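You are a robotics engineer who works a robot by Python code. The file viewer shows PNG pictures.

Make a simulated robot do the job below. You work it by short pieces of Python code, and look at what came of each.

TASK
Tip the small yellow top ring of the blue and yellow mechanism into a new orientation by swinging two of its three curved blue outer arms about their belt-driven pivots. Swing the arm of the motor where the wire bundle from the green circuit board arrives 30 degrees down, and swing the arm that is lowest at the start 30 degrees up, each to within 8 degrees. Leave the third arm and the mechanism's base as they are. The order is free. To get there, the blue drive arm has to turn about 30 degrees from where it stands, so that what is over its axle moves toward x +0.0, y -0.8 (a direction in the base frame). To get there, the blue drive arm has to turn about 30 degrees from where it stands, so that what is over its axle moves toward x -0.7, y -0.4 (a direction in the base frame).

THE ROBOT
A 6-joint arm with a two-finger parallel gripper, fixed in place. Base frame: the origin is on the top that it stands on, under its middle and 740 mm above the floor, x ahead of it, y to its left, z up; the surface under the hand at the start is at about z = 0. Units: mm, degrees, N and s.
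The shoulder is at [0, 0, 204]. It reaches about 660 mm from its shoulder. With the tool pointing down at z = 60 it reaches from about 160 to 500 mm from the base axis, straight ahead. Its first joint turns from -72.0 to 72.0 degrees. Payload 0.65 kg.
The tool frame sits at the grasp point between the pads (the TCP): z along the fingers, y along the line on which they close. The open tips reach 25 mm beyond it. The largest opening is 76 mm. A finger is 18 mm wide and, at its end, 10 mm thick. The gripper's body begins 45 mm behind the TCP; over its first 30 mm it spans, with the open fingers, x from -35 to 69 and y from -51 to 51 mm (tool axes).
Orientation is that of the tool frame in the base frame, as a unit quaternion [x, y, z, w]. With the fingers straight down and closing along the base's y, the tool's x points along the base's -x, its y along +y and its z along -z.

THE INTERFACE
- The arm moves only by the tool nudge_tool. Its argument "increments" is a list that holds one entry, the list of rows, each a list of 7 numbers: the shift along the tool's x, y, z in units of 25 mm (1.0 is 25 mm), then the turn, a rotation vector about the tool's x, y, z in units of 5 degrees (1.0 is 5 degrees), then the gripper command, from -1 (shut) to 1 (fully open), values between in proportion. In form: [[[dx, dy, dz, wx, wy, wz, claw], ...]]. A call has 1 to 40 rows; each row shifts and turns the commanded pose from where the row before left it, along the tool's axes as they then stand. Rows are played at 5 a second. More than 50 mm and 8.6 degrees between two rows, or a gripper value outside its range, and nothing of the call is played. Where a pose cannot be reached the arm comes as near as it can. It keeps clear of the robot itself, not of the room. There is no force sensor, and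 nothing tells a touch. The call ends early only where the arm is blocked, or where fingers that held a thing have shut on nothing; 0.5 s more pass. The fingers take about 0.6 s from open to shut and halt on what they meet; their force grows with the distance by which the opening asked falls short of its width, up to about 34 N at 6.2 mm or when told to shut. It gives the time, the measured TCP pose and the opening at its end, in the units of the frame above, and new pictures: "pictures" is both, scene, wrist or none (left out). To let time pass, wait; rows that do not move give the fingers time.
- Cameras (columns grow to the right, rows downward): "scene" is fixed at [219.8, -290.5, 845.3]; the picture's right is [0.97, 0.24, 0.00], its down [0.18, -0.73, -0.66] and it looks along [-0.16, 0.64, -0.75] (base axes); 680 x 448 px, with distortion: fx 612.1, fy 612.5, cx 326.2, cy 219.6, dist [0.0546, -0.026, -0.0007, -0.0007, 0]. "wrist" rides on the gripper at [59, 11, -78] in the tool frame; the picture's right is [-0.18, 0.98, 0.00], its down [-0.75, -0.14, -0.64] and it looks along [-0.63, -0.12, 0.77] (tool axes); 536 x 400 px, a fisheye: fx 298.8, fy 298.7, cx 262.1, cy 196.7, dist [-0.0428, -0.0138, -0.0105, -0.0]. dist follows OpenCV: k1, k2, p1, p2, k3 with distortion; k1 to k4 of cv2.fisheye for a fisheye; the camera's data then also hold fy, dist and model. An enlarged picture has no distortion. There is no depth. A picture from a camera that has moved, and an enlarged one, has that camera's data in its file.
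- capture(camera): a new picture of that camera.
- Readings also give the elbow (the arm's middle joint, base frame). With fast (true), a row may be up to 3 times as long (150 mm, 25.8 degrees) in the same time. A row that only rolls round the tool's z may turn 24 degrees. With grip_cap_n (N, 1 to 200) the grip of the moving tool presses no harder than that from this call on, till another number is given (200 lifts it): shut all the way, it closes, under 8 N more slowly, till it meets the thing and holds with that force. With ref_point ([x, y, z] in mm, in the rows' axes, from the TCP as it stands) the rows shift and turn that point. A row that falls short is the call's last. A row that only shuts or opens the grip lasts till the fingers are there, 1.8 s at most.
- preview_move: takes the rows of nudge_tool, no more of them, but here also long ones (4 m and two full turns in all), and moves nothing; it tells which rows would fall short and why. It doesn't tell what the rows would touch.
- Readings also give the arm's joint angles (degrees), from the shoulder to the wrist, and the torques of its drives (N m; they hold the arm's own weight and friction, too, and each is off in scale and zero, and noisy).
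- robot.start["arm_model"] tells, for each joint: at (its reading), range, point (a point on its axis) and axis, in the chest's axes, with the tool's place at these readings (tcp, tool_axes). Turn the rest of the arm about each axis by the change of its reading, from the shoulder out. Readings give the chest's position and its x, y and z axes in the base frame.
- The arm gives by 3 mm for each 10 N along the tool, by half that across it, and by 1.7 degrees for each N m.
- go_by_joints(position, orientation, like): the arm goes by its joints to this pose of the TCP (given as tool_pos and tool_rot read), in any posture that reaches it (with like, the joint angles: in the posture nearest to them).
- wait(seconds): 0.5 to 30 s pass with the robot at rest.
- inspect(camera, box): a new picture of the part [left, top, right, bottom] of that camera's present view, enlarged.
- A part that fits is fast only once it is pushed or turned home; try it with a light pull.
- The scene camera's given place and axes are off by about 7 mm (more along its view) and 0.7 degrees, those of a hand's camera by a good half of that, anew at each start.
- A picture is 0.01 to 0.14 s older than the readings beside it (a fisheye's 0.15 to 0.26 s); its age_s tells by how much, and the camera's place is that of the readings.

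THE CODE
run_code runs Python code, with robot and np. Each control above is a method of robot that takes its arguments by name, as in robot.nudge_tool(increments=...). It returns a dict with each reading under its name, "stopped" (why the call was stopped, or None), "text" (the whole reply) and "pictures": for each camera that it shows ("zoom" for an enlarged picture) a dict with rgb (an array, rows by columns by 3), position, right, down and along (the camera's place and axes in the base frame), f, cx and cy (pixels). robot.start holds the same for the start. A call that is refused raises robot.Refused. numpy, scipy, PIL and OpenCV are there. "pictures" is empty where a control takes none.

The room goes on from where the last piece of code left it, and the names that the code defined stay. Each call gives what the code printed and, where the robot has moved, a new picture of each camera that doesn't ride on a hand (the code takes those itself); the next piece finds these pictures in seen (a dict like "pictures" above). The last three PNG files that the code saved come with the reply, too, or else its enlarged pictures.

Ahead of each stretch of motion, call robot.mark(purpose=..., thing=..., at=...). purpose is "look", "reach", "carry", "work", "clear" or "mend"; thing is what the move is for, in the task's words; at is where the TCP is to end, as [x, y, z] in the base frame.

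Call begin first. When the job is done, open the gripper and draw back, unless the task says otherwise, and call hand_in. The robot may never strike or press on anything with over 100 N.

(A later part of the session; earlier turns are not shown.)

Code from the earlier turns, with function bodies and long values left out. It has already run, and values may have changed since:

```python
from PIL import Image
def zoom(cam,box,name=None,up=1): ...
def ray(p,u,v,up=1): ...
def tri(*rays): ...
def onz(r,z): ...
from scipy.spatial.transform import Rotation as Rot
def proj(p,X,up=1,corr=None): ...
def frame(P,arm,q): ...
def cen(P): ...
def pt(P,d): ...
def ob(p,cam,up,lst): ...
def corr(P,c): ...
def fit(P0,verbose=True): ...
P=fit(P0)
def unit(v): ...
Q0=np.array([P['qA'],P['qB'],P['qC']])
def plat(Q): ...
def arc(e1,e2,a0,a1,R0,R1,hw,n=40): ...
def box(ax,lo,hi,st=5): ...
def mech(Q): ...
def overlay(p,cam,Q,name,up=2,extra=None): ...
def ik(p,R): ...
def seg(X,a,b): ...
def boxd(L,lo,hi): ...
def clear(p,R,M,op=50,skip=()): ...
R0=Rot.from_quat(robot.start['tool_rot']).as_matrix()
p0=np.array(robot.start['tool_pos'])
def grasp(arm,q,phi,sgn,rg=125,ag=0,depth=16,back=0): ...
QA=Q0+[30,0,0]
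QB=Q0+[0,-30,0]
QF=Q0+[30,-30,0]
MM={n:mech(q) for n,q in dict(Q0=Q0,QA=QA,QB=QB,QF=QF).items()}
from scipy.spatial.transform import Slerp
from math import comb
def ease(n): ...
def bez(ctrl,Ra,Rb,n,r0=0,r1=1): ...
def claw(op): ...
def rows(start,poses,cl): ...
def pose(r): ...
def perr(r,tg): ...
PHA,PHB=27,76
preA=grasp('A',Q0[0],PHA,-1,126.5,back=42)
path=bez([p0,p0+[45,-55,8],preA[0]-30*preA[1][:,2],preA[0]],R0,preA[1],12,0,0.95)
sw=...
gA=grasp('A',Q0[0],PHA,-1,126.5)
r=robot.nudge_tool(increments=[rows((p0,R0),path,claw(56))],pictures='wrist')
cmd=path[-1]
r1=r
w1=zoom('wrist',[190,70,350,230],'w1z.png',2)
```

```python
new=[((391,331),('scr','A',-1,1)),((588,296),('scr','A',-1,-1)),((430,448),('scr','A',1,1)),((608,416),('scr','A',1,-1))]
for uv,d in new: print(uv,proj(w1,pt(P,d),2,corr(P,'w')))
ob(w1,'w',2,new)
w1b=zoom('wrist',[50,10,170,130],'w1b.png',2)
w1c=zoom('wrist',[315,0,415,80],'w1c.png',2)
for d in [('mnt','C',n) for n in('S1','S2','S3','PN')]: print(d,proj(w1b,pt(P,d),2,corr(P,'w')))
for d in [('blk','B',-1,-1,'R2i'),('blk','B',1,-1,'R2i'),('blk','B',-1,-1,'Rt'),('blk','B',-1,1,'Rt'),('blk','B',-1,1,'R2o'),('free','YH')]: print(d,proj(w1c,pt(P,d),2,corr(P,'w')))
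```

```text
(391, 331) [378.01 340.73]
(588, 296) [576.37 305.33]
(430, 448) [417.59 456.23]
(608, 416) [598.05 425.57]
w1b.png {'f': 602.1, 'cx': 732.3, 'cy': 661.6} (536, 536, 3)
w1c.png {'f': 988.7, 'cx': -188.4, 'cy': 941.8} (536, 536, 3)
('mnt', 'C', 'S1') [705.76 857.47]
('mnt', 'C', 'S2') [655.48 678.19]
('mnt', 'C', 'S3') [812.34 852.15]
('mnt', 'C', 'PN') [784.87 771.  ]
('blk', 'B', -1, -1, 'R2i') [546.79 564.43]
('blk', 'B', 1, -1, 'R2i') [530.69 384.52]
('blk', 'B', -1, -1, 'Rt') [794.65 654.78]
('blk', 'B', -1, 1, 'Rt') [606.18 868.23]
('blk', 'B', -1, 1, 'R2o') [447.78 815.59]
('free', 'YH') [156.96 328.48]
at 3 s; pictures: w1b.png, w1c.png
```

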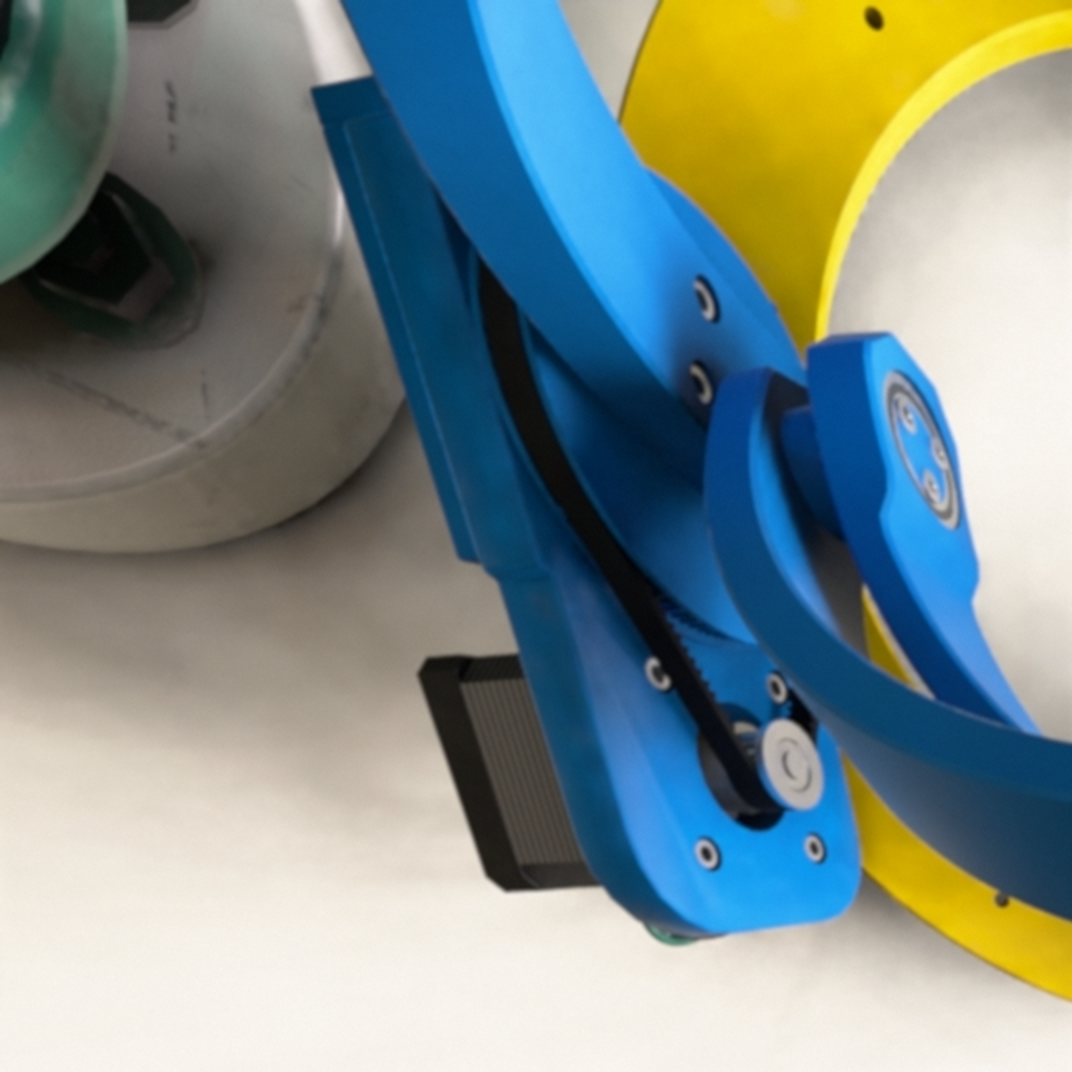

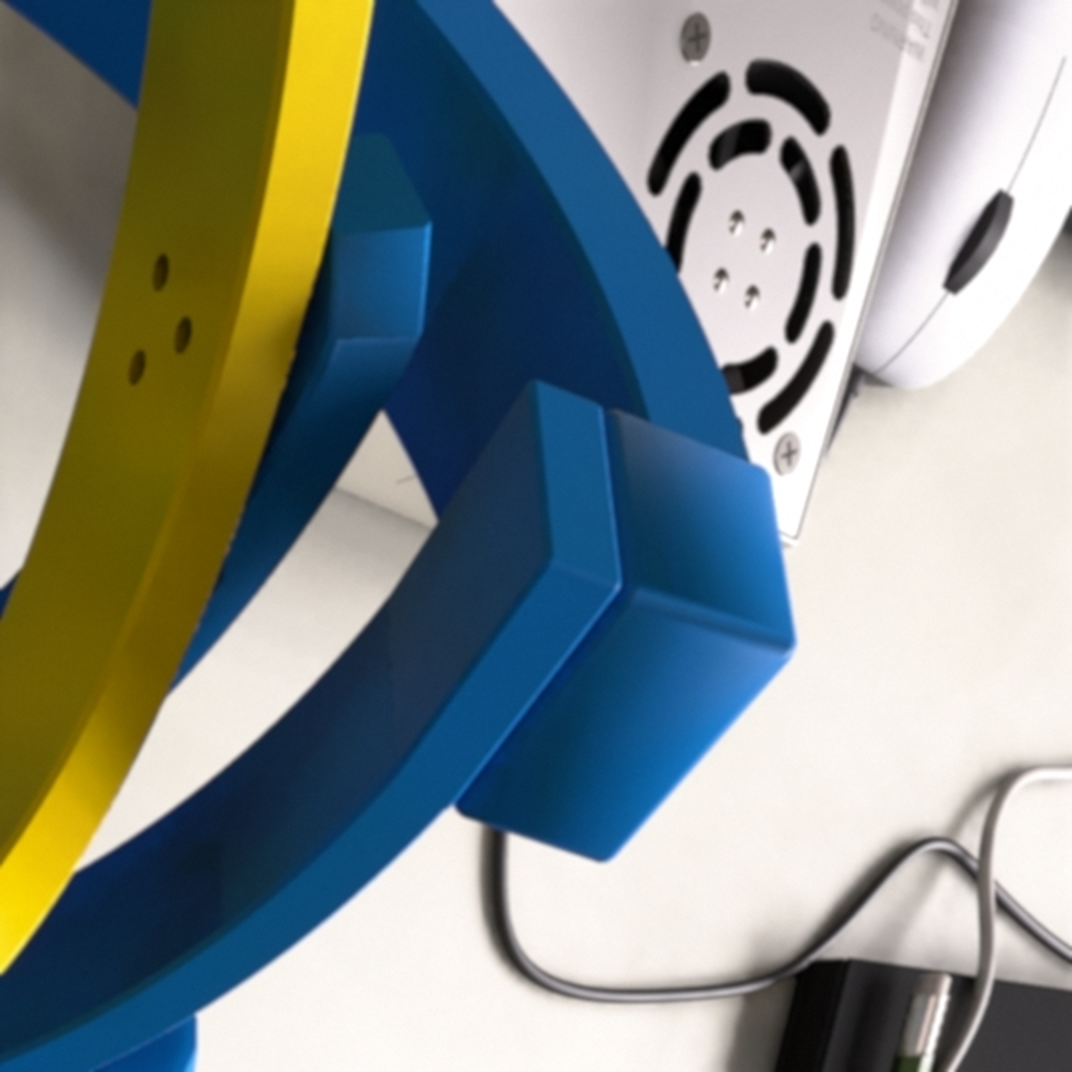

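```python
ob(w1b,'w',2,[((707,853),('mnt','C','S1')),((657,673),('mnt','C','S2')),((814,848),('mnt','C','S3')),((792,764),('mnt','C','PN')),((311,88),('mnt','C','M1'))])
ob(w1c,'w',2,[((552,560),('blk','B',-1,-1,'R2i')),((535,379),('blk','B',1,-1,'R2i')),((797,648),('blk','B',-1,-1,'Rt')),((607,864),('blk','B',-1,1,'Rt')),((451,810),('blk','B',-1,1,'R2o')),((160.3,324.3),('free','YH'))])
P=fit(P)
Q0=np.array([P['qA'],P['qB'],P['qC']])
gA2=grasp('A',Q0[0],PHA,-1,126.5);print(gA[0],gA2[0],gA[1].T@(gA2[0]-gA[0]))
# finger tips as seen
p,R=pose(r1)
for sy in(-1,1):
    for x in(-9,-6,6,9): print(sy,x,proj(w1,p+R@np.array([x,sy*28.15,25]),2,corr(P,'w')))
```

```text
cx=159.4±0.9, cy=173.1±0.8, cz=158.3±1.0, yaw=2.5±0.3, tilt=35.3±0.3, qA=34.2±0.2, qB=69.4±0.3, qC=23.4±0.2, Rs=131.5±0.6, Rt=131.5±0.6, R2o=111.0±0.6, R2i=102.6±0.6, am=-13.5±0.5, ap=13.8±0.5, hw=13.6±0.1, sa=7.5±0.2, st=7.5±0.1, Rax=118.8±0.9, M1a=157.3±0.8, M1r=33.9±1.0, M1t=34.9±0.7, M2a=141.5±0.7, M2r=33.7±1.0, M2t=35.0±0.6, S1a=141.1±0.8, S1r=15.2±0.9, S1t=-71.9±0.6, S2a=140.7±1.0, S2r=16.0±1.3, S2t=-41.2±0.6, S3a=140.3±1.1, S3r=-14.2±1.4, S3t=-72.0±0.6, PNa=129.4±1.0, PNr=1.5±1.4, PNt=-56.8±0.6, TBx=127.9±1.0, TBy=183.4±0.9, TBz=246.3±1.1, YHx=193.8±1.1, YHy=236.4±1.1, YHz=162.4±1.0, G1x=425.7±1.8, G1y=319.7±1.7, G1z=52.1±1.3, G2x=429.0±1.7, G2y=280.6±1.6, G2z=51.3±1.2, s0=1.0±1.9, s1=-3.7±1.9, s2=2.8±2.8, s3=-0.2±0.1, s4=0.6±0.1, s5=0.0±0.2, w0=0.1±0.8, w1=1.4±0.9, w2=0.8±1.2, w3=-0.2±0.1, w4=-0.1±0.1, w5=0.1±0.2
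rms 0.19626510811994724
[223.98  96.17 256.41] [224.02  96.63 257.49] [ 0.28  0.89 -0.71]
-1 -9 [116.66 704.6 ]
-1 -6 [103.28 669.56]
-1 6 [ 45.45 518.1 ]
-1 9 [ 29.8  477.14]
1 -9 [927.6 578.8]
1 -6 [926.44 539.79]
1 6 [921.38 370.4 ]
1 9 [920.01 324.37]
at 3 s; pictures: none, as the robot has not moved
```

```python
gA=gA2
path=bez([cmd[0],gA[0]],cmd[1],gA[1],6)
robot.mark(purpose='reach',thing='blue outer arm of the motor where the wire bundle arrives',at=[float(x) for x in gA[0]])
rw=rows(cmd,path,[claw(o) for o in(56,54,50,46,42,40)])+[[0,0,0,0,0,0,-1]]
r=robot.nudge_tool(increments=[rw],pictures='wrist',grip_cap_n=25)
cmd=path[-1];print(r['text']);perr(r,cmd);r2=r
Image.fromarray(r['pictures']['wrist']['rgb']).resize((1072,800),Image.LANCZOS).save('w2.png')
w2=zoom('wrist',[190,90,350,250],'w2z.png',2)
for sa,st in((-1,1),(-1,-1),(1,1),(1,-1)): print(proj(w2,pt(P,('scr','A',sa,st)),2,corr(P,'w')))
```

```text
t: 5.7
tool_pos: [223.6, 96.6, 258.9]
tool_rot: [0.131, 0.957, 0.25, -0.072]
grip_width: 28.5
joint angles: [-3.3, -18.7, 0.0, 87.5, 30.1, 92.6, 19.6]
joint torques: [0.06, -3.31, 0.1, -4.34, 0.3, -0.23, 0.02]
elbow: [-66.9, -4.5, 392.2]
joints allow a turn about the tool's z of: [150.0, -190.0]
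chest position: [0.5, -0.2, 204.3]
chest axes: [[1.0, 0.0, 0.0], [0.0, 1.0, 0.0], [0.0, 0.0, 1.0]]
err tool mm [ 0.69  0.5  -1.2 ] deg [ 0.03 -0.24 -0.11]
w2z.png {'f': 922.6, 'cx': 239.8, 'cy': 361.4} (536, 536, 3)
[337.63 503.98]
[602.33 462.46]
[392.19 619.26]
[626.48 584.38]
at 6 s; pictures: scene, w2.png, w2z.png
```

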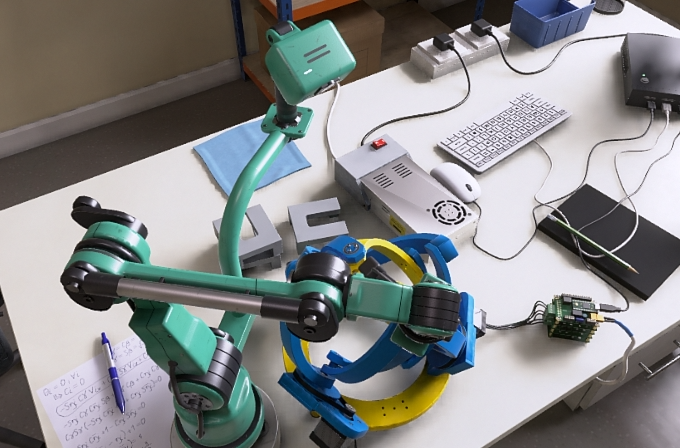

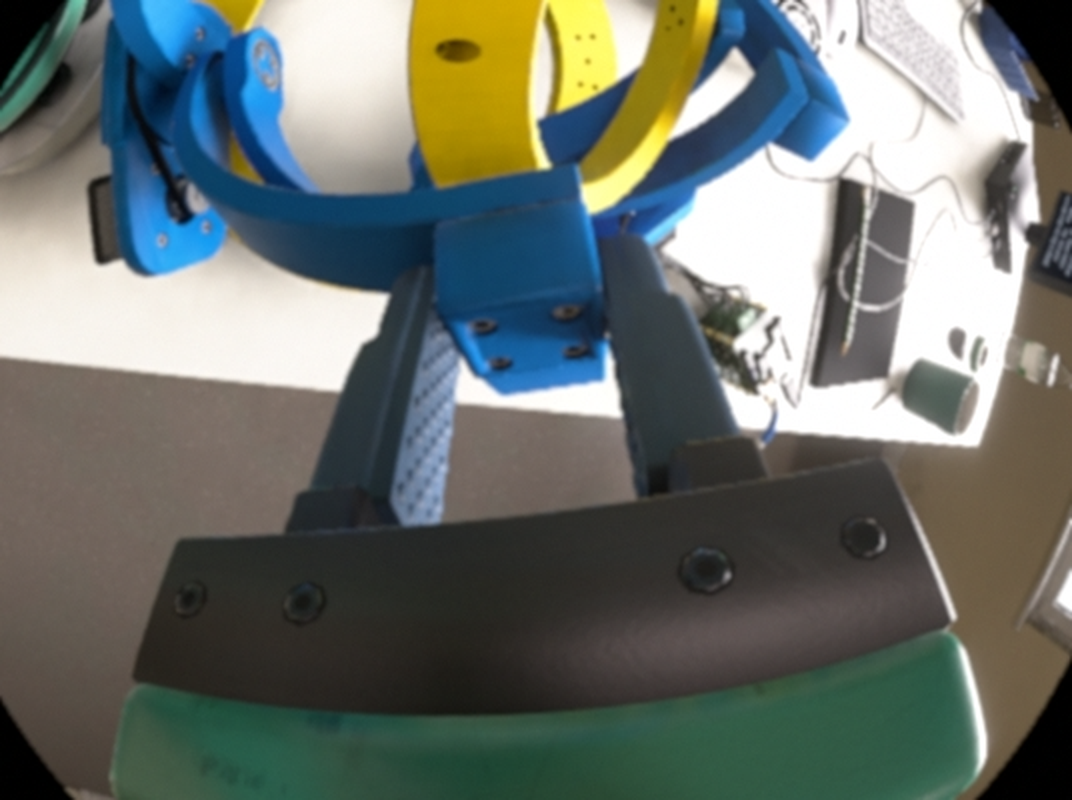

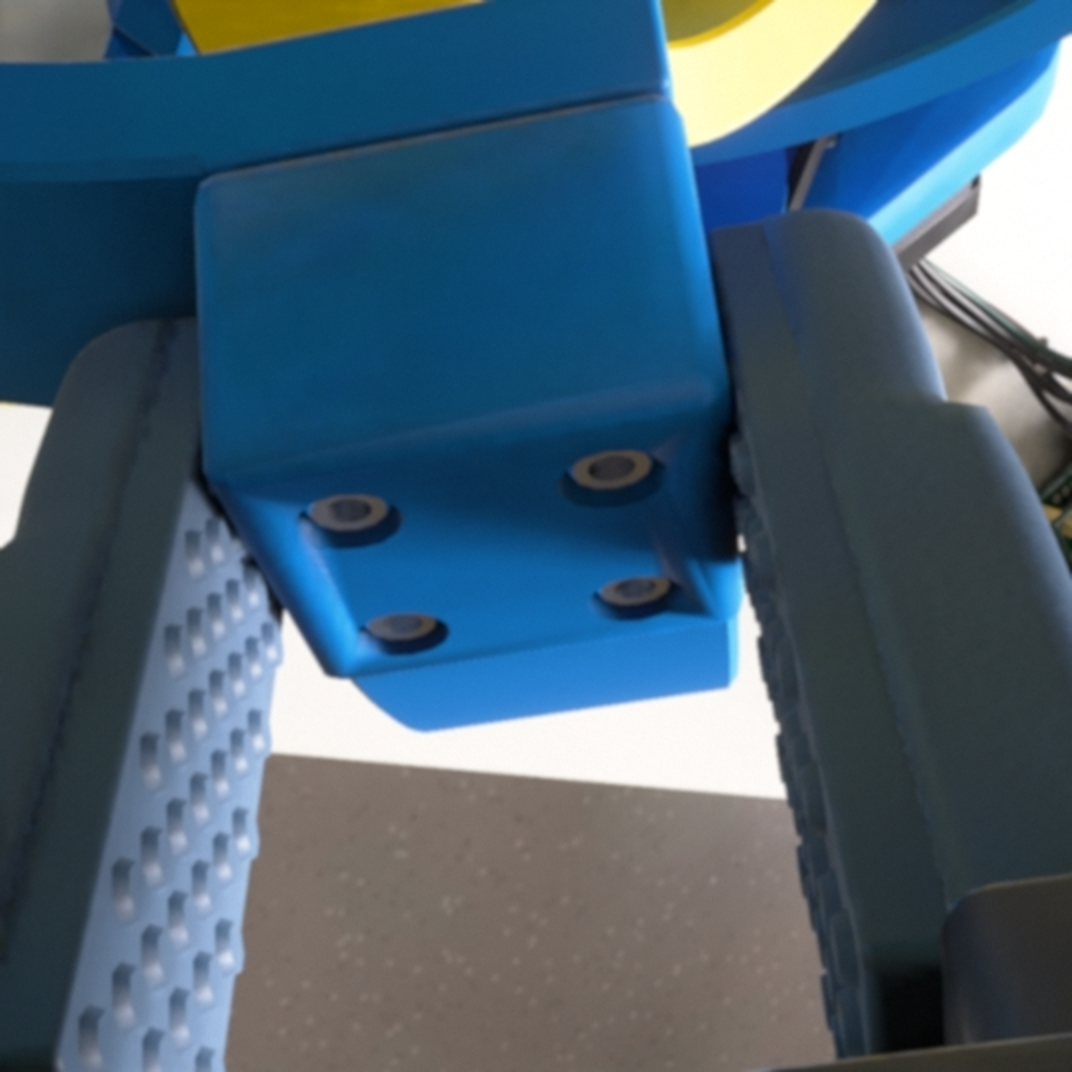

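```python
path=[grasp('A',Q0[0]+30*s,PHA,-1,126.5) for s in ease(16)]
robot.mark(purpose='work',thing='blue outer arm of the motor where the wire bundle arrives',at=[float(x) for x in path[-1][0]])
r=robot.nudge_tool(increments=[rows(cmd,path,-1)],pictures='wrist')
cmd=path[-1];print(r['text']);perr(r,cmd);r3=r
Image.fromarray(r['pictures']['wrist']['rgb']).resize((1072,800),Image.LANCZOS).save('w3.png')
w3=zoom('wrist',[190,90,350,250],'w3z.png',2)
z3=zoom('scene',[270,225,490,448]);overlay(z3,'s',Q0+[30,0,0],'ov3.png',2.2)
```

```text
t: 9.1
tool_pos: [193.2, 47.9, 215.1]
tool_rot: [0.255, 0.851, 0.453, -0.071]
grip_width: 28.4
joint angles: [26.3, -26.9, 0.0, 111.2, 53.2, 105.0, 14.7]
joint torques: [-0.46, -1.86, 0.1, -3.36, 0.38, 0.28, 0.08]
elbow: [-81.3, 39.8, 382.5]
joints allow a turn about the tool's z of: [150.0, -180.0]
chest position: [0.5, -0.2, 204.3]
chest axes: [[1.0, 0.0, 0.0], [0.0, 1.0, 0.0], [0.0, 0.0, 1.0]]
err tool mm [ 1.93  1.51 -1.5 ] deg [ 0.1   0.07 -0.13]
w3z.png {'f': 922.6, 'cx': 239.8, 'cy': 361.4} (536, 536, 3)
None {'f': 1241.3, 'cx': 231.3, 'cy': -11.0} (449, 680, 3)
at 9 s; pictures: scene, w3.png, w3z.png, ov3.png
```

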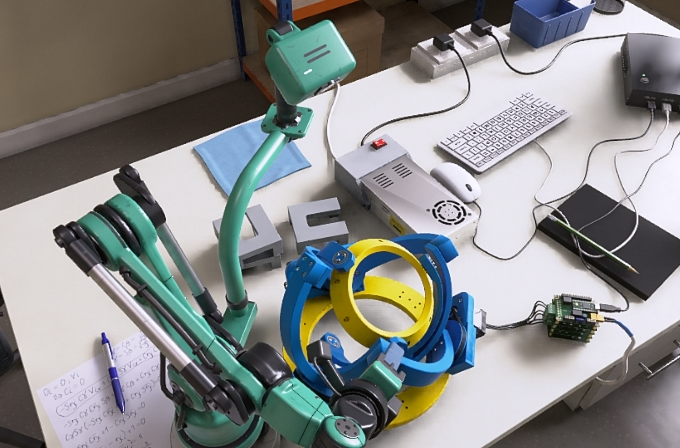

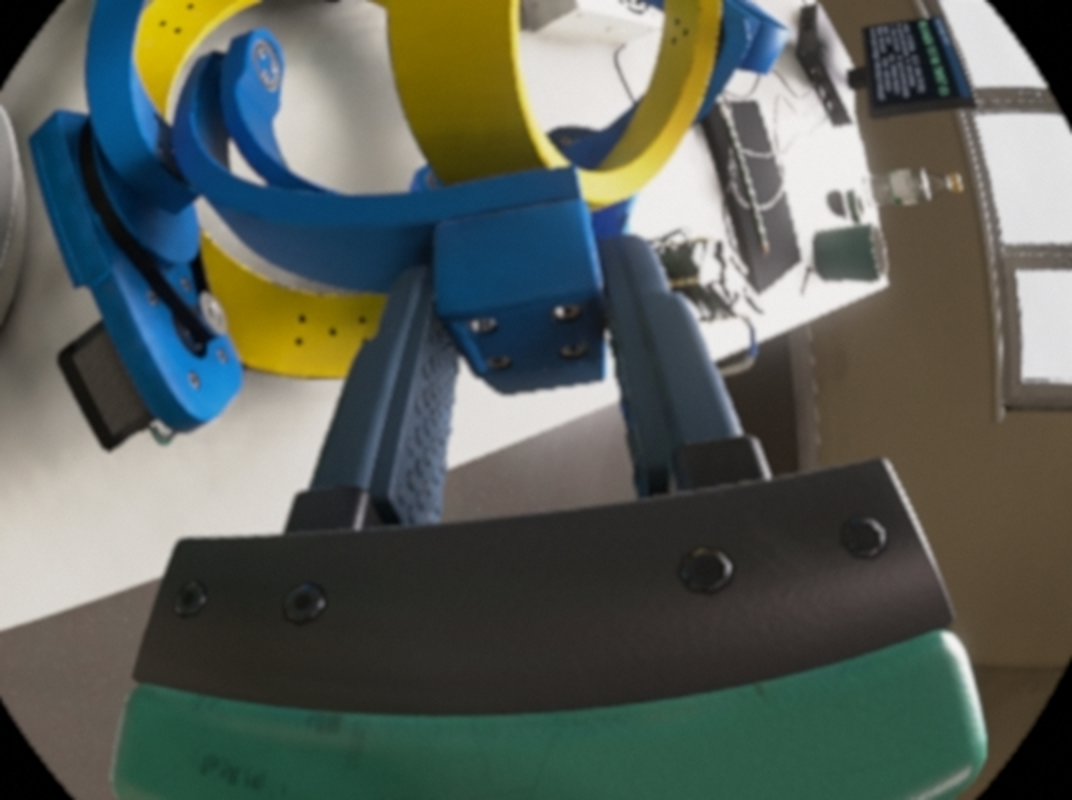

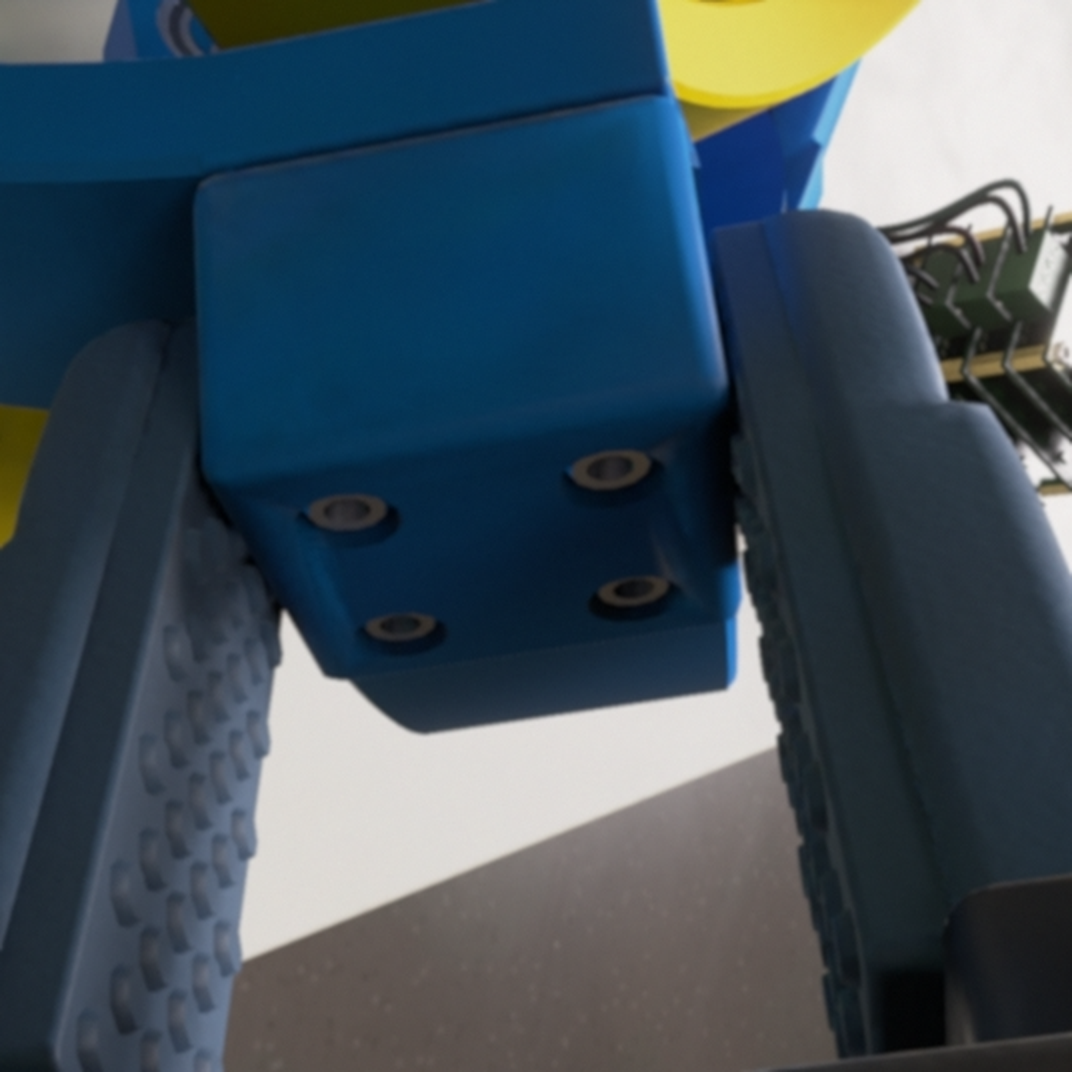

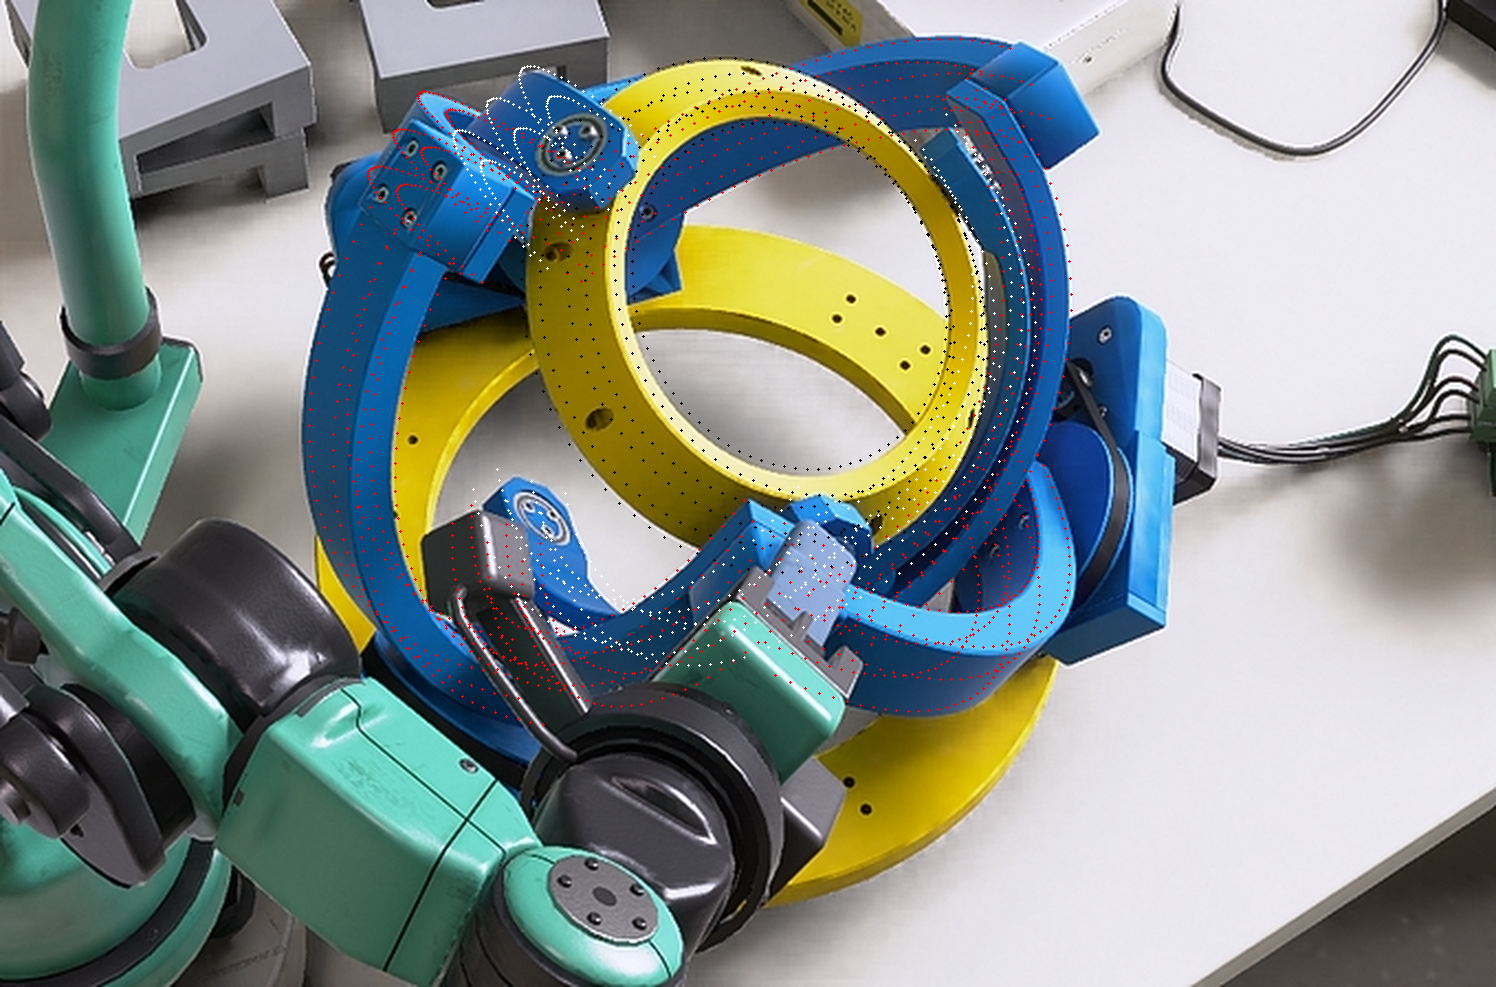

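```python
QA=Q0+[29.5,0,0];QF=Q0+[29.5,-30,0]
MM={n:mech(q) for n,q in dict(QA=QA,QF=QF).items()}
PHB=76
gB=grasp('B',Q0[1],PHB,-1,124.5,depth=14);preB=grasp('B',Q0[1],PHB,-1,124.5,depth=14,back=42)
outA=(cmd[0]-30*cmd[1][:,2],cmd[1])
path=bez([cmd[0],cmd[0]-75*cmd[1][:,2],[265,60,275],preB[0]-75*preB[1][:,2],preB[0]],cmd[1],preB[1],20,0.1,0.95)
for p,R in path: print(p,*clear(p,R,MM['QA'],50))
sw=[grasp('B',Q0[1]-d,PHB,-1,124.5,depth=14) for d in(0,10,20,30)]
for (p,R),d in zip(sw,(0,10,20,30)): print(p,*clear(p,R,mech(QA-[0,d,0]),28,('blkB','arc1B')))
print(robot.preview_move(increments=[rows(cmd,path+sw,claw(50))])['text'])
```

```text
[194.09  46.3  213.46] [ 26.59 -26.71 111.46  53.18 105.15  14.58] {'fing': 8, 'body': 52, 'cam': 70, 'neck': 61, 'w': 125, 'hous': 119, 'j4': 103, 'fore': 138, 'upper': 47}
[193.75  42.2  216.64] [ 27.69 -26.57 110.55  53.   106.04  13.89] {'fing': 10, 'body': 57, 'cam': 75, 'neck': 66, 'w': 129, 'hous': 123, 'j4': 107, 'fore': 141, 'upper': 47}
[194.05  35.93 222.38] [ 29.24 -26.11 109.02  52.72 107.26  12.92] {'fing': 11, 'body': 65, 'cam': 82, 'neck': 75, 'w': 135, 'hous': 131, 'j4': 114, 'fore': 146, 'upper': 47}
[197.16  29.51 231.44] [ 30.37 -25.   106.8   52.5  108.16  12.2 ] {'fing': 8, 'body': 75, 'cam': 92, 'neck': 85, 'w': 144, 'hous': 141, 'j4': 123, 'fore': 152, 'upper': 47}
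[206.07  29.07 242.4 ] [ 28.75 -20.62 105.71  52.79 109.51   9.47] {'fing': 14, 'body': 82, 'cam': 98, 'neck': 92, 'w': 148, 'hous': 147, 'j4': 125, 'fore': 158, 'upper': 47}
[218.23  36.93 250.97] [ 24.9  -15.79 105.17  53.39 109.79   7.03] {'fing': 15, 'body': 81, 'cam': 96, 'neck': 92, 'w': 145, 'hous': 146, 'j4': 123, 'fore': 161, 'upper': 47}
[230.9   49.69 256.97] [ 20.19 -10.82 104.94  53.96 109.76   4.45] {'fing': 11, 'body': 76, 'cam': 91, 'neck': 91, 'w': 139, 'hous': 142, 'j4': 118, 'fore': 155, 'upper': 47}
[243.35  65.52 261.12] [ 15.18  -5.63 104.72  54.34 109.75   1.49] {'fing': 16, 'body': 69, 'cam': 86, 'neck': 91, 'w': 132, 'hous': 139, 'j4': 113, 'fore': 148, 'upper': 47}
[255.17  83.47 263.76] [ 10.12  -0.25 104.31  54.44 109.86  -1.87] {'fing': 31, 'body': 65, 'cam': 82, 'neck': 94, 'w': 124, 'hous': 136, 'j4': 108, 'fore': 140, 'upper': 47}
[265.95 102.83 265.  ] [  5.19   5.23 103.6   54.22 110.11  -5.55] {'fing': 45, 'body': 63, 'cam': 78, 'neck': 97, 'w': 118, 'hous': 136, 'j4': 106, 'fore': 134, 'upper': 47}
[275.31 122.96 264.89] [  0.49  10.7  102.57  53.68 110.48  -9.46] {'fing': 56, 'body': 67, 'cam': 75, 'neck': 104, 'w': 115, 'hous': 138, 'j4': 106, 'fore': 130, 'upper': 47}
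[282.84 143.2  263.4 ] [ -3.91  15.99 101.31  52.85 110.92 -13.45] {'fing': 56, 'body': 76, 'cam': 77, 'neck': 113, 'w': 114, 'hous': 141, 'j4': 108, 'fore': 127, 'upper': 46}
[288.16 162.85 260.52] [ -7.94  20.92  99.98  51.79 111.37 -17.39] {'fing': 55, 'body': 85, 'cam': 80, 'neck': 122, 'w': 115, 'hous': 146, 'j4': 113, 'fore': 124, 'upper': 45}
[290.94 181.13 256.27] [-11.57  25.26  98.84  50.59 111.78 -21.12] {'fing': 55, 'body': 93, 'cam': 85, 'neck': 129, 'w': 117, 'hous': 151, 'j4': 117, 'fore': 121, 'upper': 43}
[291.03 197.15 250.83] [-14.74  28.74  98.15  49.34 112.13 -24.51] {'fing': 48, 'body': 99, 'cam': 89, 'neck': 124, 'w': 119, 'hous': 155, 'j4': 120, 'fore': 117, 'upper': 40}
[288.7  209.99 244.66] [-17.36  31.18  98.06  48.13 112.43 -27.48] {'fing': 42, 'body': 95, 'cam': 91, 'neck': 115, 'w': 119, 'hous': 157, 'j4': 121, 'fore': 114, 'upper': 38}
[284.88 219.15 238.62] [-19.39  32.59  98.5   47.07 112.7  -29.93] {'fing': 33, 'body': 90, 'cam': 91, 'neck': 107, 'w': 119, 'hous': 156, 'j4': 120, 'fore': 111, 'upper': 36}
[280.95 224.84 233.65] [-20.41  32.45  99.96  47.17 112.14 -29.62] {'fing': 25, 'body': 84, 'cam': 84, 'neck': 99, 'w': 114, 'hous': 149, 'j4': 116, 'fore': 108, 'upper': 36}
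[278.13 227.81 230.46] [-20.94  32.14 101.06  47.32 111.75 -29.22] {'fing': 21, 'body': 79, 'cam': 79, 'neck': 95, 'w': 111, 'hous': 144, 'j4': 112, 'fore': 107, 'upper': 36}
[277.11 228.72 229.36] [-21.12  32.02 101.44  47.36 111.62 -29.1 ] {'fing': 20, 'body': 78, 'cam': 77, 'neck': 93, 'w': 110, 'hous': 143, 'j4': 111, 'fore': 106, 'upper': 36}
[252.33 249.94 202.92] [-25.37  30.06 110.38  48.4  108.47 -26.06] {'fing': 4, 'body': 36, 'cam': 38, 'neck': 53, 'w': 84, 'hous': 102, 'j4': 76, 'fore': 89, 'upper': 36}
[237.96 254.54 219.33] [-27.45  24.17 106.7   46.66 105.71 -34.94] {'fing': 4, 'body': 33, 'cam': 38, 'neck': 52, 'w': 94, 'hous': 100, 'j4': 81, 'fore': 99, 'upper': 41}
[221.39 256.38 234.12] [-29.41  17.7  103.32  45.08 102.77 -43.71] {'fing': 4, 'body': 30, 'cam': 37, 'neck': 50, 'w': 99, 'hous': 98, 'j4': 86, 'fore': 102, 'upper': 45}
[203.11 255.41 246.85] [-31.24  10.72 100.18  43.69  99.69 -52.4 ] {'fing': 4, 'body': 27, 'cam': 35, 'neck': 48, 'w': 100, 'hous': 96, 'j4': 92, 'fore': 106, 'upper': 46}
every row is in reach
at 9 s; pictures: scene
```

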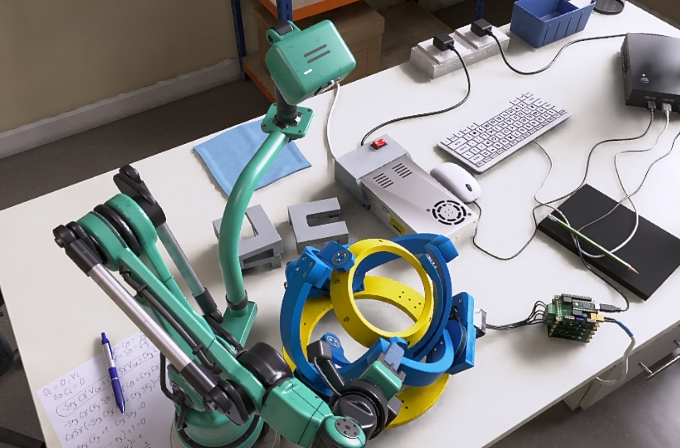

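```python
outA=(cmd[0]-32*cmd[1][:,2],cmd[1])
pa=bez([cmd[0],outA[0]],cmd[1],cmd[1],4)
pb=bez([outA[0],outA[0]+[20,-8,35],[275,90,275],preB[0]-65*preB[1][:,2],preB[0]],outA[1],preB[1],16,0.0,0.95)
cl=[min(clear(p,R,MM['QA'],50)[1].values()) for p,R in pb];print(cl)
assert min(cl)>=14
robot.mark(purpose='clear',thing='blue outer arm of the motor where the wire bundle arrives',at=[float(x) for x in outA[0]])
r=robot.nudge_tool(increments=[[[0,0,0,0,0,0,claw(50)]]+rows(cmd,pa,claw(50))])
cmd=pa[-1];print(r['stopped'],r['grip_width']);perr(r,cmd)
assert r['stopped'] is None
robot.mark(purpose='reach',thing='blue outer arm that is lowest at the start',at=[float(x) for x in gB[0]])
r=robot.nudge_tool(increments=[rows(cmd,pb,claw(50))],pictures='wrist')
cmd=pb[-1];print(r['text']);perr(r,cmd);r4=r
Image.fromarray(r['pictures']['wrist']['rgb']).resize((1072,800),Image.LANCZOS).save('w4.png')
w4=zoom('wrist',[180,40,340,200],'w4z.png',2)
for d in [('blk','B',-1,st,R) for st in(-1,1) for R in('R2i','R2o','Rt')]: print(d,proj(w4,pt(P,d),2,corr(P,'w')))
z4=zoom('scene',[270,205,520,448]);overlay(z4,'s',QA,'ov4.png',2.2)
```

```text
[17, 17, 19, 17, 13, 18, 35, 47, 46, 45, 43, 40, 37, 28, 22, 20]
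Traceback (most recent call last):
  File "code17", line 6, in <module>
    assert min(cl)>=14
           ^^^^^^^^^^^
AssertionError
at 9 s; pictures: none, as the robot has not moved
```

```python
pb=bez([outA[0],outA[0]+[22,-14,40],[280,88,278],preB[0]-65*preB[1][:,2],preB[0]],outA[1],preB[1],16,0.0,0.95)
cl=[min(clear(p,R,MM['QA'],50)[1].values()) for p,R in pb];print(cl)
assert min(cl)>=14
robot.mark(purpose='clear',thing='blue outer arm of the motor where the wire bundle arrives',at=[float(x) for x in outA[0]])
r=robot.nudge_tool(increments=[[[0,0,0,0,0,0,claw(50)]]+rows(cmd,pa,claw(50))])
cmd=pa[-1];print(r['stopped'],r['grip_width']);perr(r,cmd)
assert r['stopped'] is None
robot.mark(purpose='reach',thing='blue outer arm that is lowest at the start',at=[float(x) for x in gB[0]])
r=robot.nudge_tool(increments=[rows(cmd,pb,claw(50))],pictures='wrist')
cmd=pb[-1];print(r['text']);perr(r,cmd);r4=r
Image.fromarray(r['pictures']['wrist']['rgb']).resize((1072,800),Image.LANCZOS).save('w4.png')
w4=zoom('wrist',[180,40,340,200],'w4z.png',2)
for d in [('blk','B',-1,st,R) for st in(-1,1) for R in('R2i','R2o','Rt')]: print(d,proj(w4,pt(P,d),2,corr(P,'w')))
z4=zoom('scene',[270,205,520,448]);overlay(z4,'s',QA,'ov4.png',2.2)
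```

```text
[17, 19, 21, 21, 18, 21, 37, 47, 46, 45, 43, 40, 37, 28, 22, 20]
None 50.6
err tool mm [ 1.46 -0.   -1.11] deg [ 0.1   0.07 -0.13]
t: 14.6
tool_pos: [276.2, 228.7, 228.9]
tool_rot: [-0.449, 0.784, 0.404, -0.145]
grip_width: 50.6
joint angles: [-21.2, 32.1, 0.0, 101.3, 47.2, 111.6, -28.9]
joint torques: [0.08, -7.98, 0.12, -3.84, 0.47, 0.12, 0.04]
elbow: [99.4, 38.0, 374.4]
joints allow a turn about the tool's z of: [200.0, -140.0]
chest position: [0.5, -0.2, 204.3]
chest axes: [[1.0, 0.0, 0.0], [0.0, 1.0, 0.0], [0.0, 0.0, 1.0]]
err tool mm [0.59 0.18 0.82] deg [0.13 0.11 0.23]
w4z.png {'f': 862.3, 'cx': 275.2, 'cy': 525.9} (536, 536, 3)
('blk', 'B', -1, -1, 'R2i') [677.34 230.29]
('blk', 'B', -1, -1, 'R2o') [694.93 361.01]
('blk', 'B', -1, -1, 'Rt') [733.87 650.42]
('blk', 'B', -1, 1, 'R2i') [289.45 307.2 ]
('blk', 'B', -1, 1, 'R2o') [317.69 432.27]
('blk', 'B', -1, 1, 'Rt') [380.36 709.9 ]
None {'f': 1139.2, 'cx': 212.7, 'cy': 27.0} (449, 680, 3)
at 15 s; pictures: scene, w4.png, w4z.png, ov4.png
```

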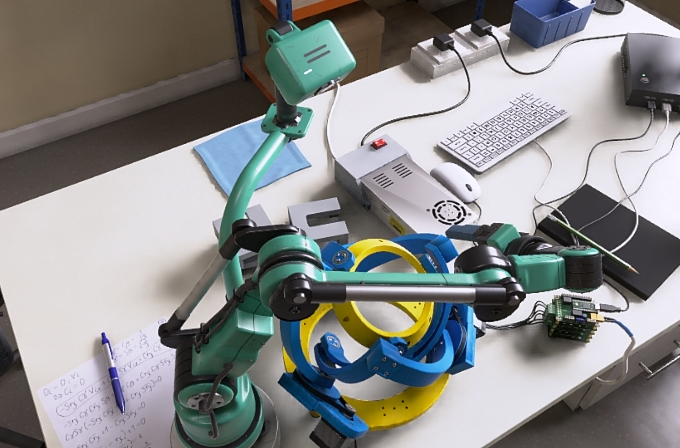

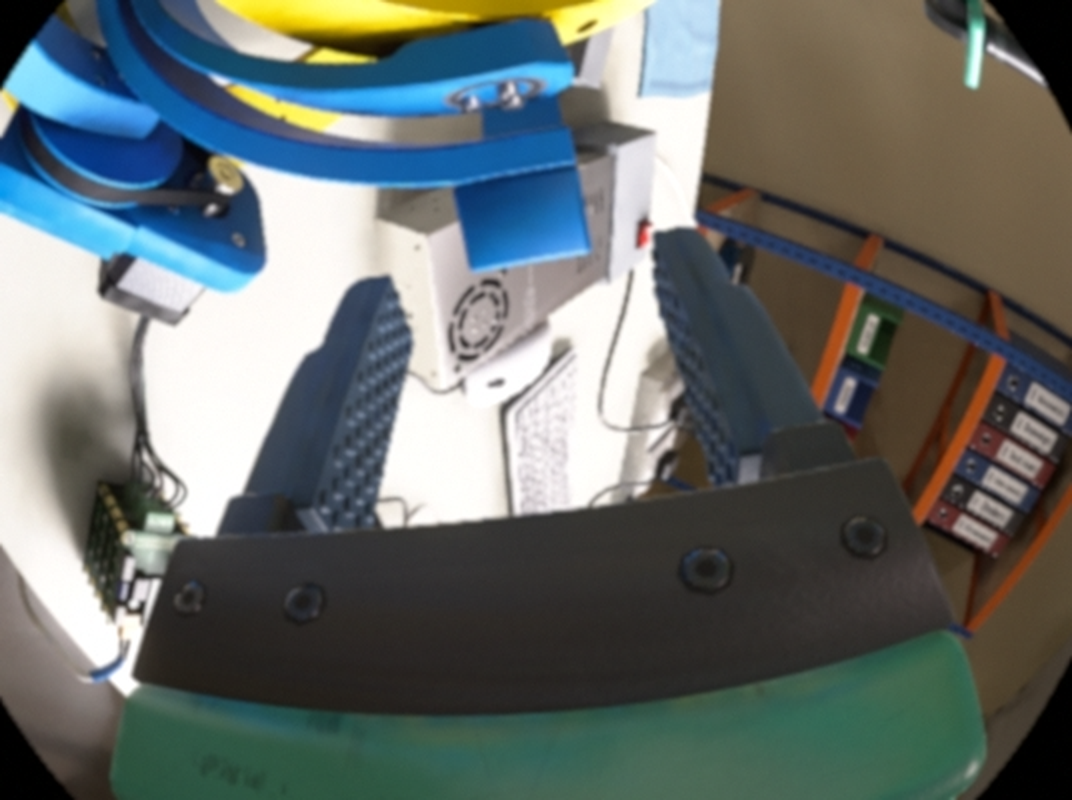

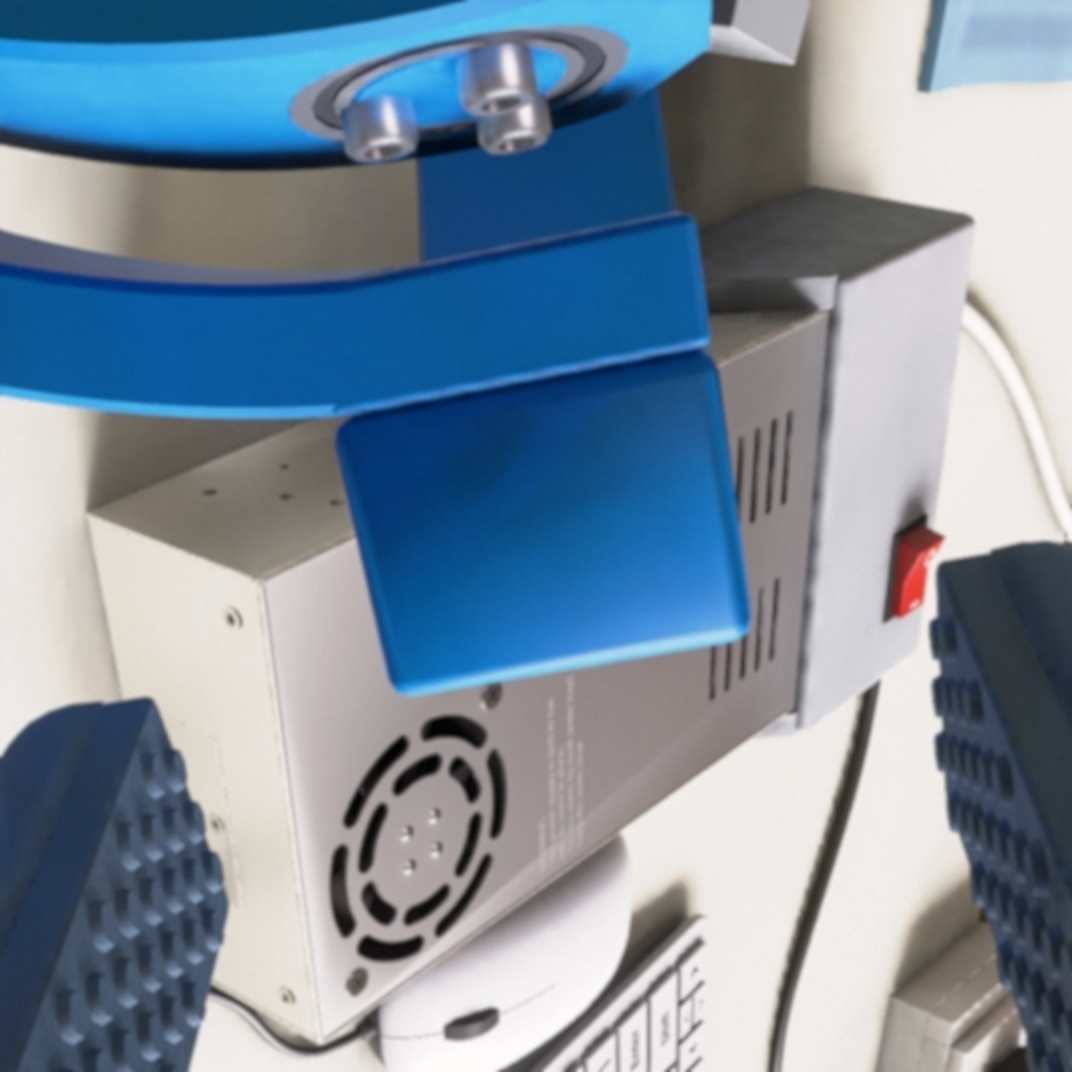

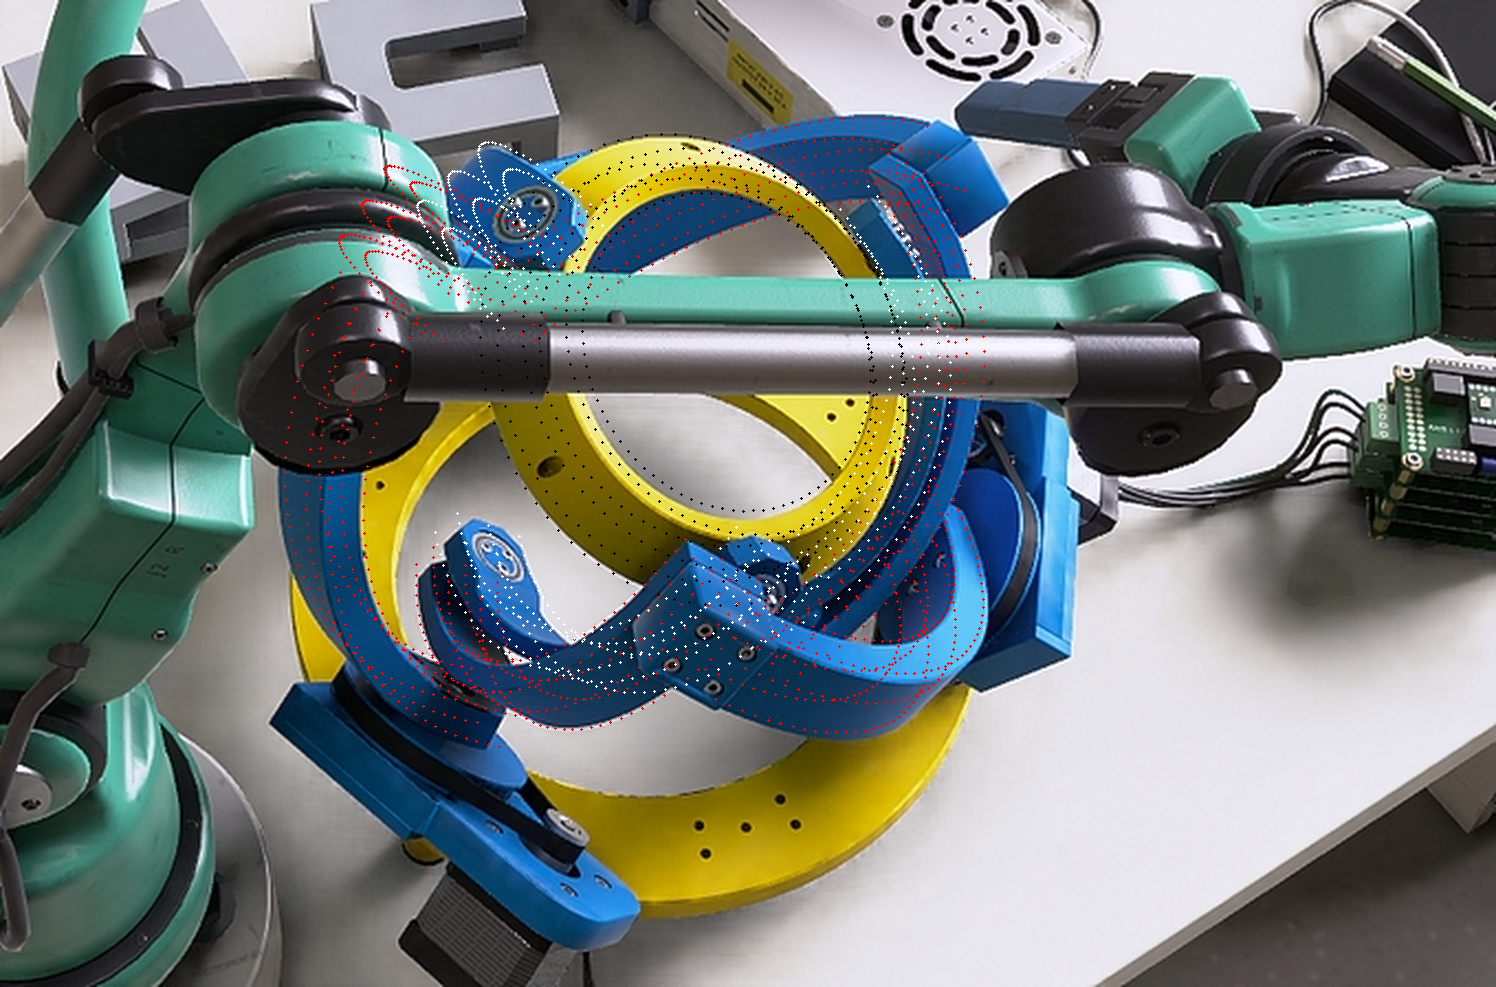

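```python
ob(w4,'w',2,[((693,217),('blk','B',-1,-1,'R2i')),((711,349),('blk','B',-1,-1,'R2o')),((750,635),('blk','B',-1,-1,'Rt')),((335,419),('blk','B',-1,1,'R2o')),((396,695),('blk','B',-1,1,'Rt'))])
P['qA2']=64
ob(z4,'s',2.2,[((705,630),('scr','A2',-1,-1)),((746,653),('scr','A2',1,-1)),((672,665),('scr','A2',-1,1)),((714,687),('scr','A2',1,1))])
P=fit(P);Q0=np.array([P['qA'],P['qB'],P['qC']])
gB2=grasp('B',Q0[1],PHB,-1,125,depth=14);print(gB[1].T@(gB2[0]-gB[0]))
assert np.linalg.norm(gB2[0]-gB[0])<3
gB=gB2
path=bez([cmd[0],gB[0]],cmd[1],gB[1],6)
robot.mark(purpose='reach',thing='blue outer arm that is lowest at the start',at=[float(x) for x in gB[0]])
rw=rows(cmd,path,[claw(o) for o in(50,50,50,46,42,42)])+[[0,0,0,0,0,0,-1]]
r=robot.nudge_tool(increments=[rw],pictures='wrist')
cmd=path[-1];print(r['text']);perr(r,cmd);r5=r
Image.fromarray(r['pictures']['wrist']['rgb']).resize((1072,800),Image.LANCZOS).save('w5.png')
z5=zoom('scene',[390,205,510,300],'z5.png',2)
```

```text
cx=158.6±0.4, cy=172.4±0.3, cz=159.0±0.8, yaw=2.5±0.3, tilt=35.4±0.2, qA=34.4±0.2, qB=69.5±0.3, qC=23.4±0.2, Rs=130.9±0.4, Rt=130.9±0.4, R2o=110.5±0.4, R2i=102.1±0.4, am=-13.4±0.4, ap=13.8±0.5, hw=13.6±0.1, sa=7.5±0.1, st=7.5±0.1, Rax=118.9±0.7, M1a=157.3±0.7, M1r=33.8±0.8, M1t=34.8±0.6, M2a=141.6±0.7, M2r=33.6±0.8, M2t=34.9±0.6, S1a=141.2±0.8, S1r=15.1±0.8, S1t=-71.9±0.5, S2a=140.9±1.0, S2r=15.9±1.2, S2t=-41.1±0.6, S3a=140.5±1.0, S3r=-14.3±1.3, S3t=-72.0±0.5, PNa=129.6±1.0, PNr=1.3±1.3, PNt=-56.8±0.5, TBx=127.2±0.6, TBy=182.6±0.5, TBz=246.5±1.0, YHx=193.0±0.7, YHy=235.5±0.6, YHz=162.6±0.9, G1x=424.4±1.4, G1y=318.7±1.1, G1z=52.5±1.2, G2x=427.8±1.4, G2y=279.7±1.1, G2z=51.6±1.1, s0=0.5±1.7, s1=-3.2±1.8, s2=3.7±2.3, s3=-0.2±0.1, s4=0.6±0.1, s5=0.0±0.1, w0=-0.8±0.4, w1=1.2±0.8, w2=0.7±0.7, w3=-0.3±0.1,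 w4=-0.1±0.1, w5=0.1±0.2, qA2=64.2±0.3
rms 0.198572310788648
s ('blk', 'A', -1, 1, 'Rt') [-0.86 -0.64]
[ 0.33  0.47 -0.39]
t: 17.7
tool_pos: [251.6, 249.3, 204.2]
tool_rot: [-0.449, 0.784, 0.404, -0.145]
grip_width: 28.2
joint angles: [-25.4, 29.8, 0.0, 110.1, 48.3, 108.5, -25.9]
joint torques: [0.21, -7.14, 0.05, -3.9, 0.47, 0.15, 0.02]
elbow: [92.8, 41.5, 379.7]
joints allow a turn about the tool's z of: [190.0, -140.0]
chest position: [0.5, -0.2, 204.3]
chest axes: [[1.0, 0.0, 0.0], [0.0, 1.0, 0.0], [0.0, 0.0, 1.0]]
err tool mm [ 0.42  0.77 -0.31] deg [0.03 0.08 0.02]
z5.png {'f': 2898.5, 'cx': -244.4, 'cy': 68.9} (449, 680, 3)
at 18 s; pictures: scene, w5.png, z5.png
```

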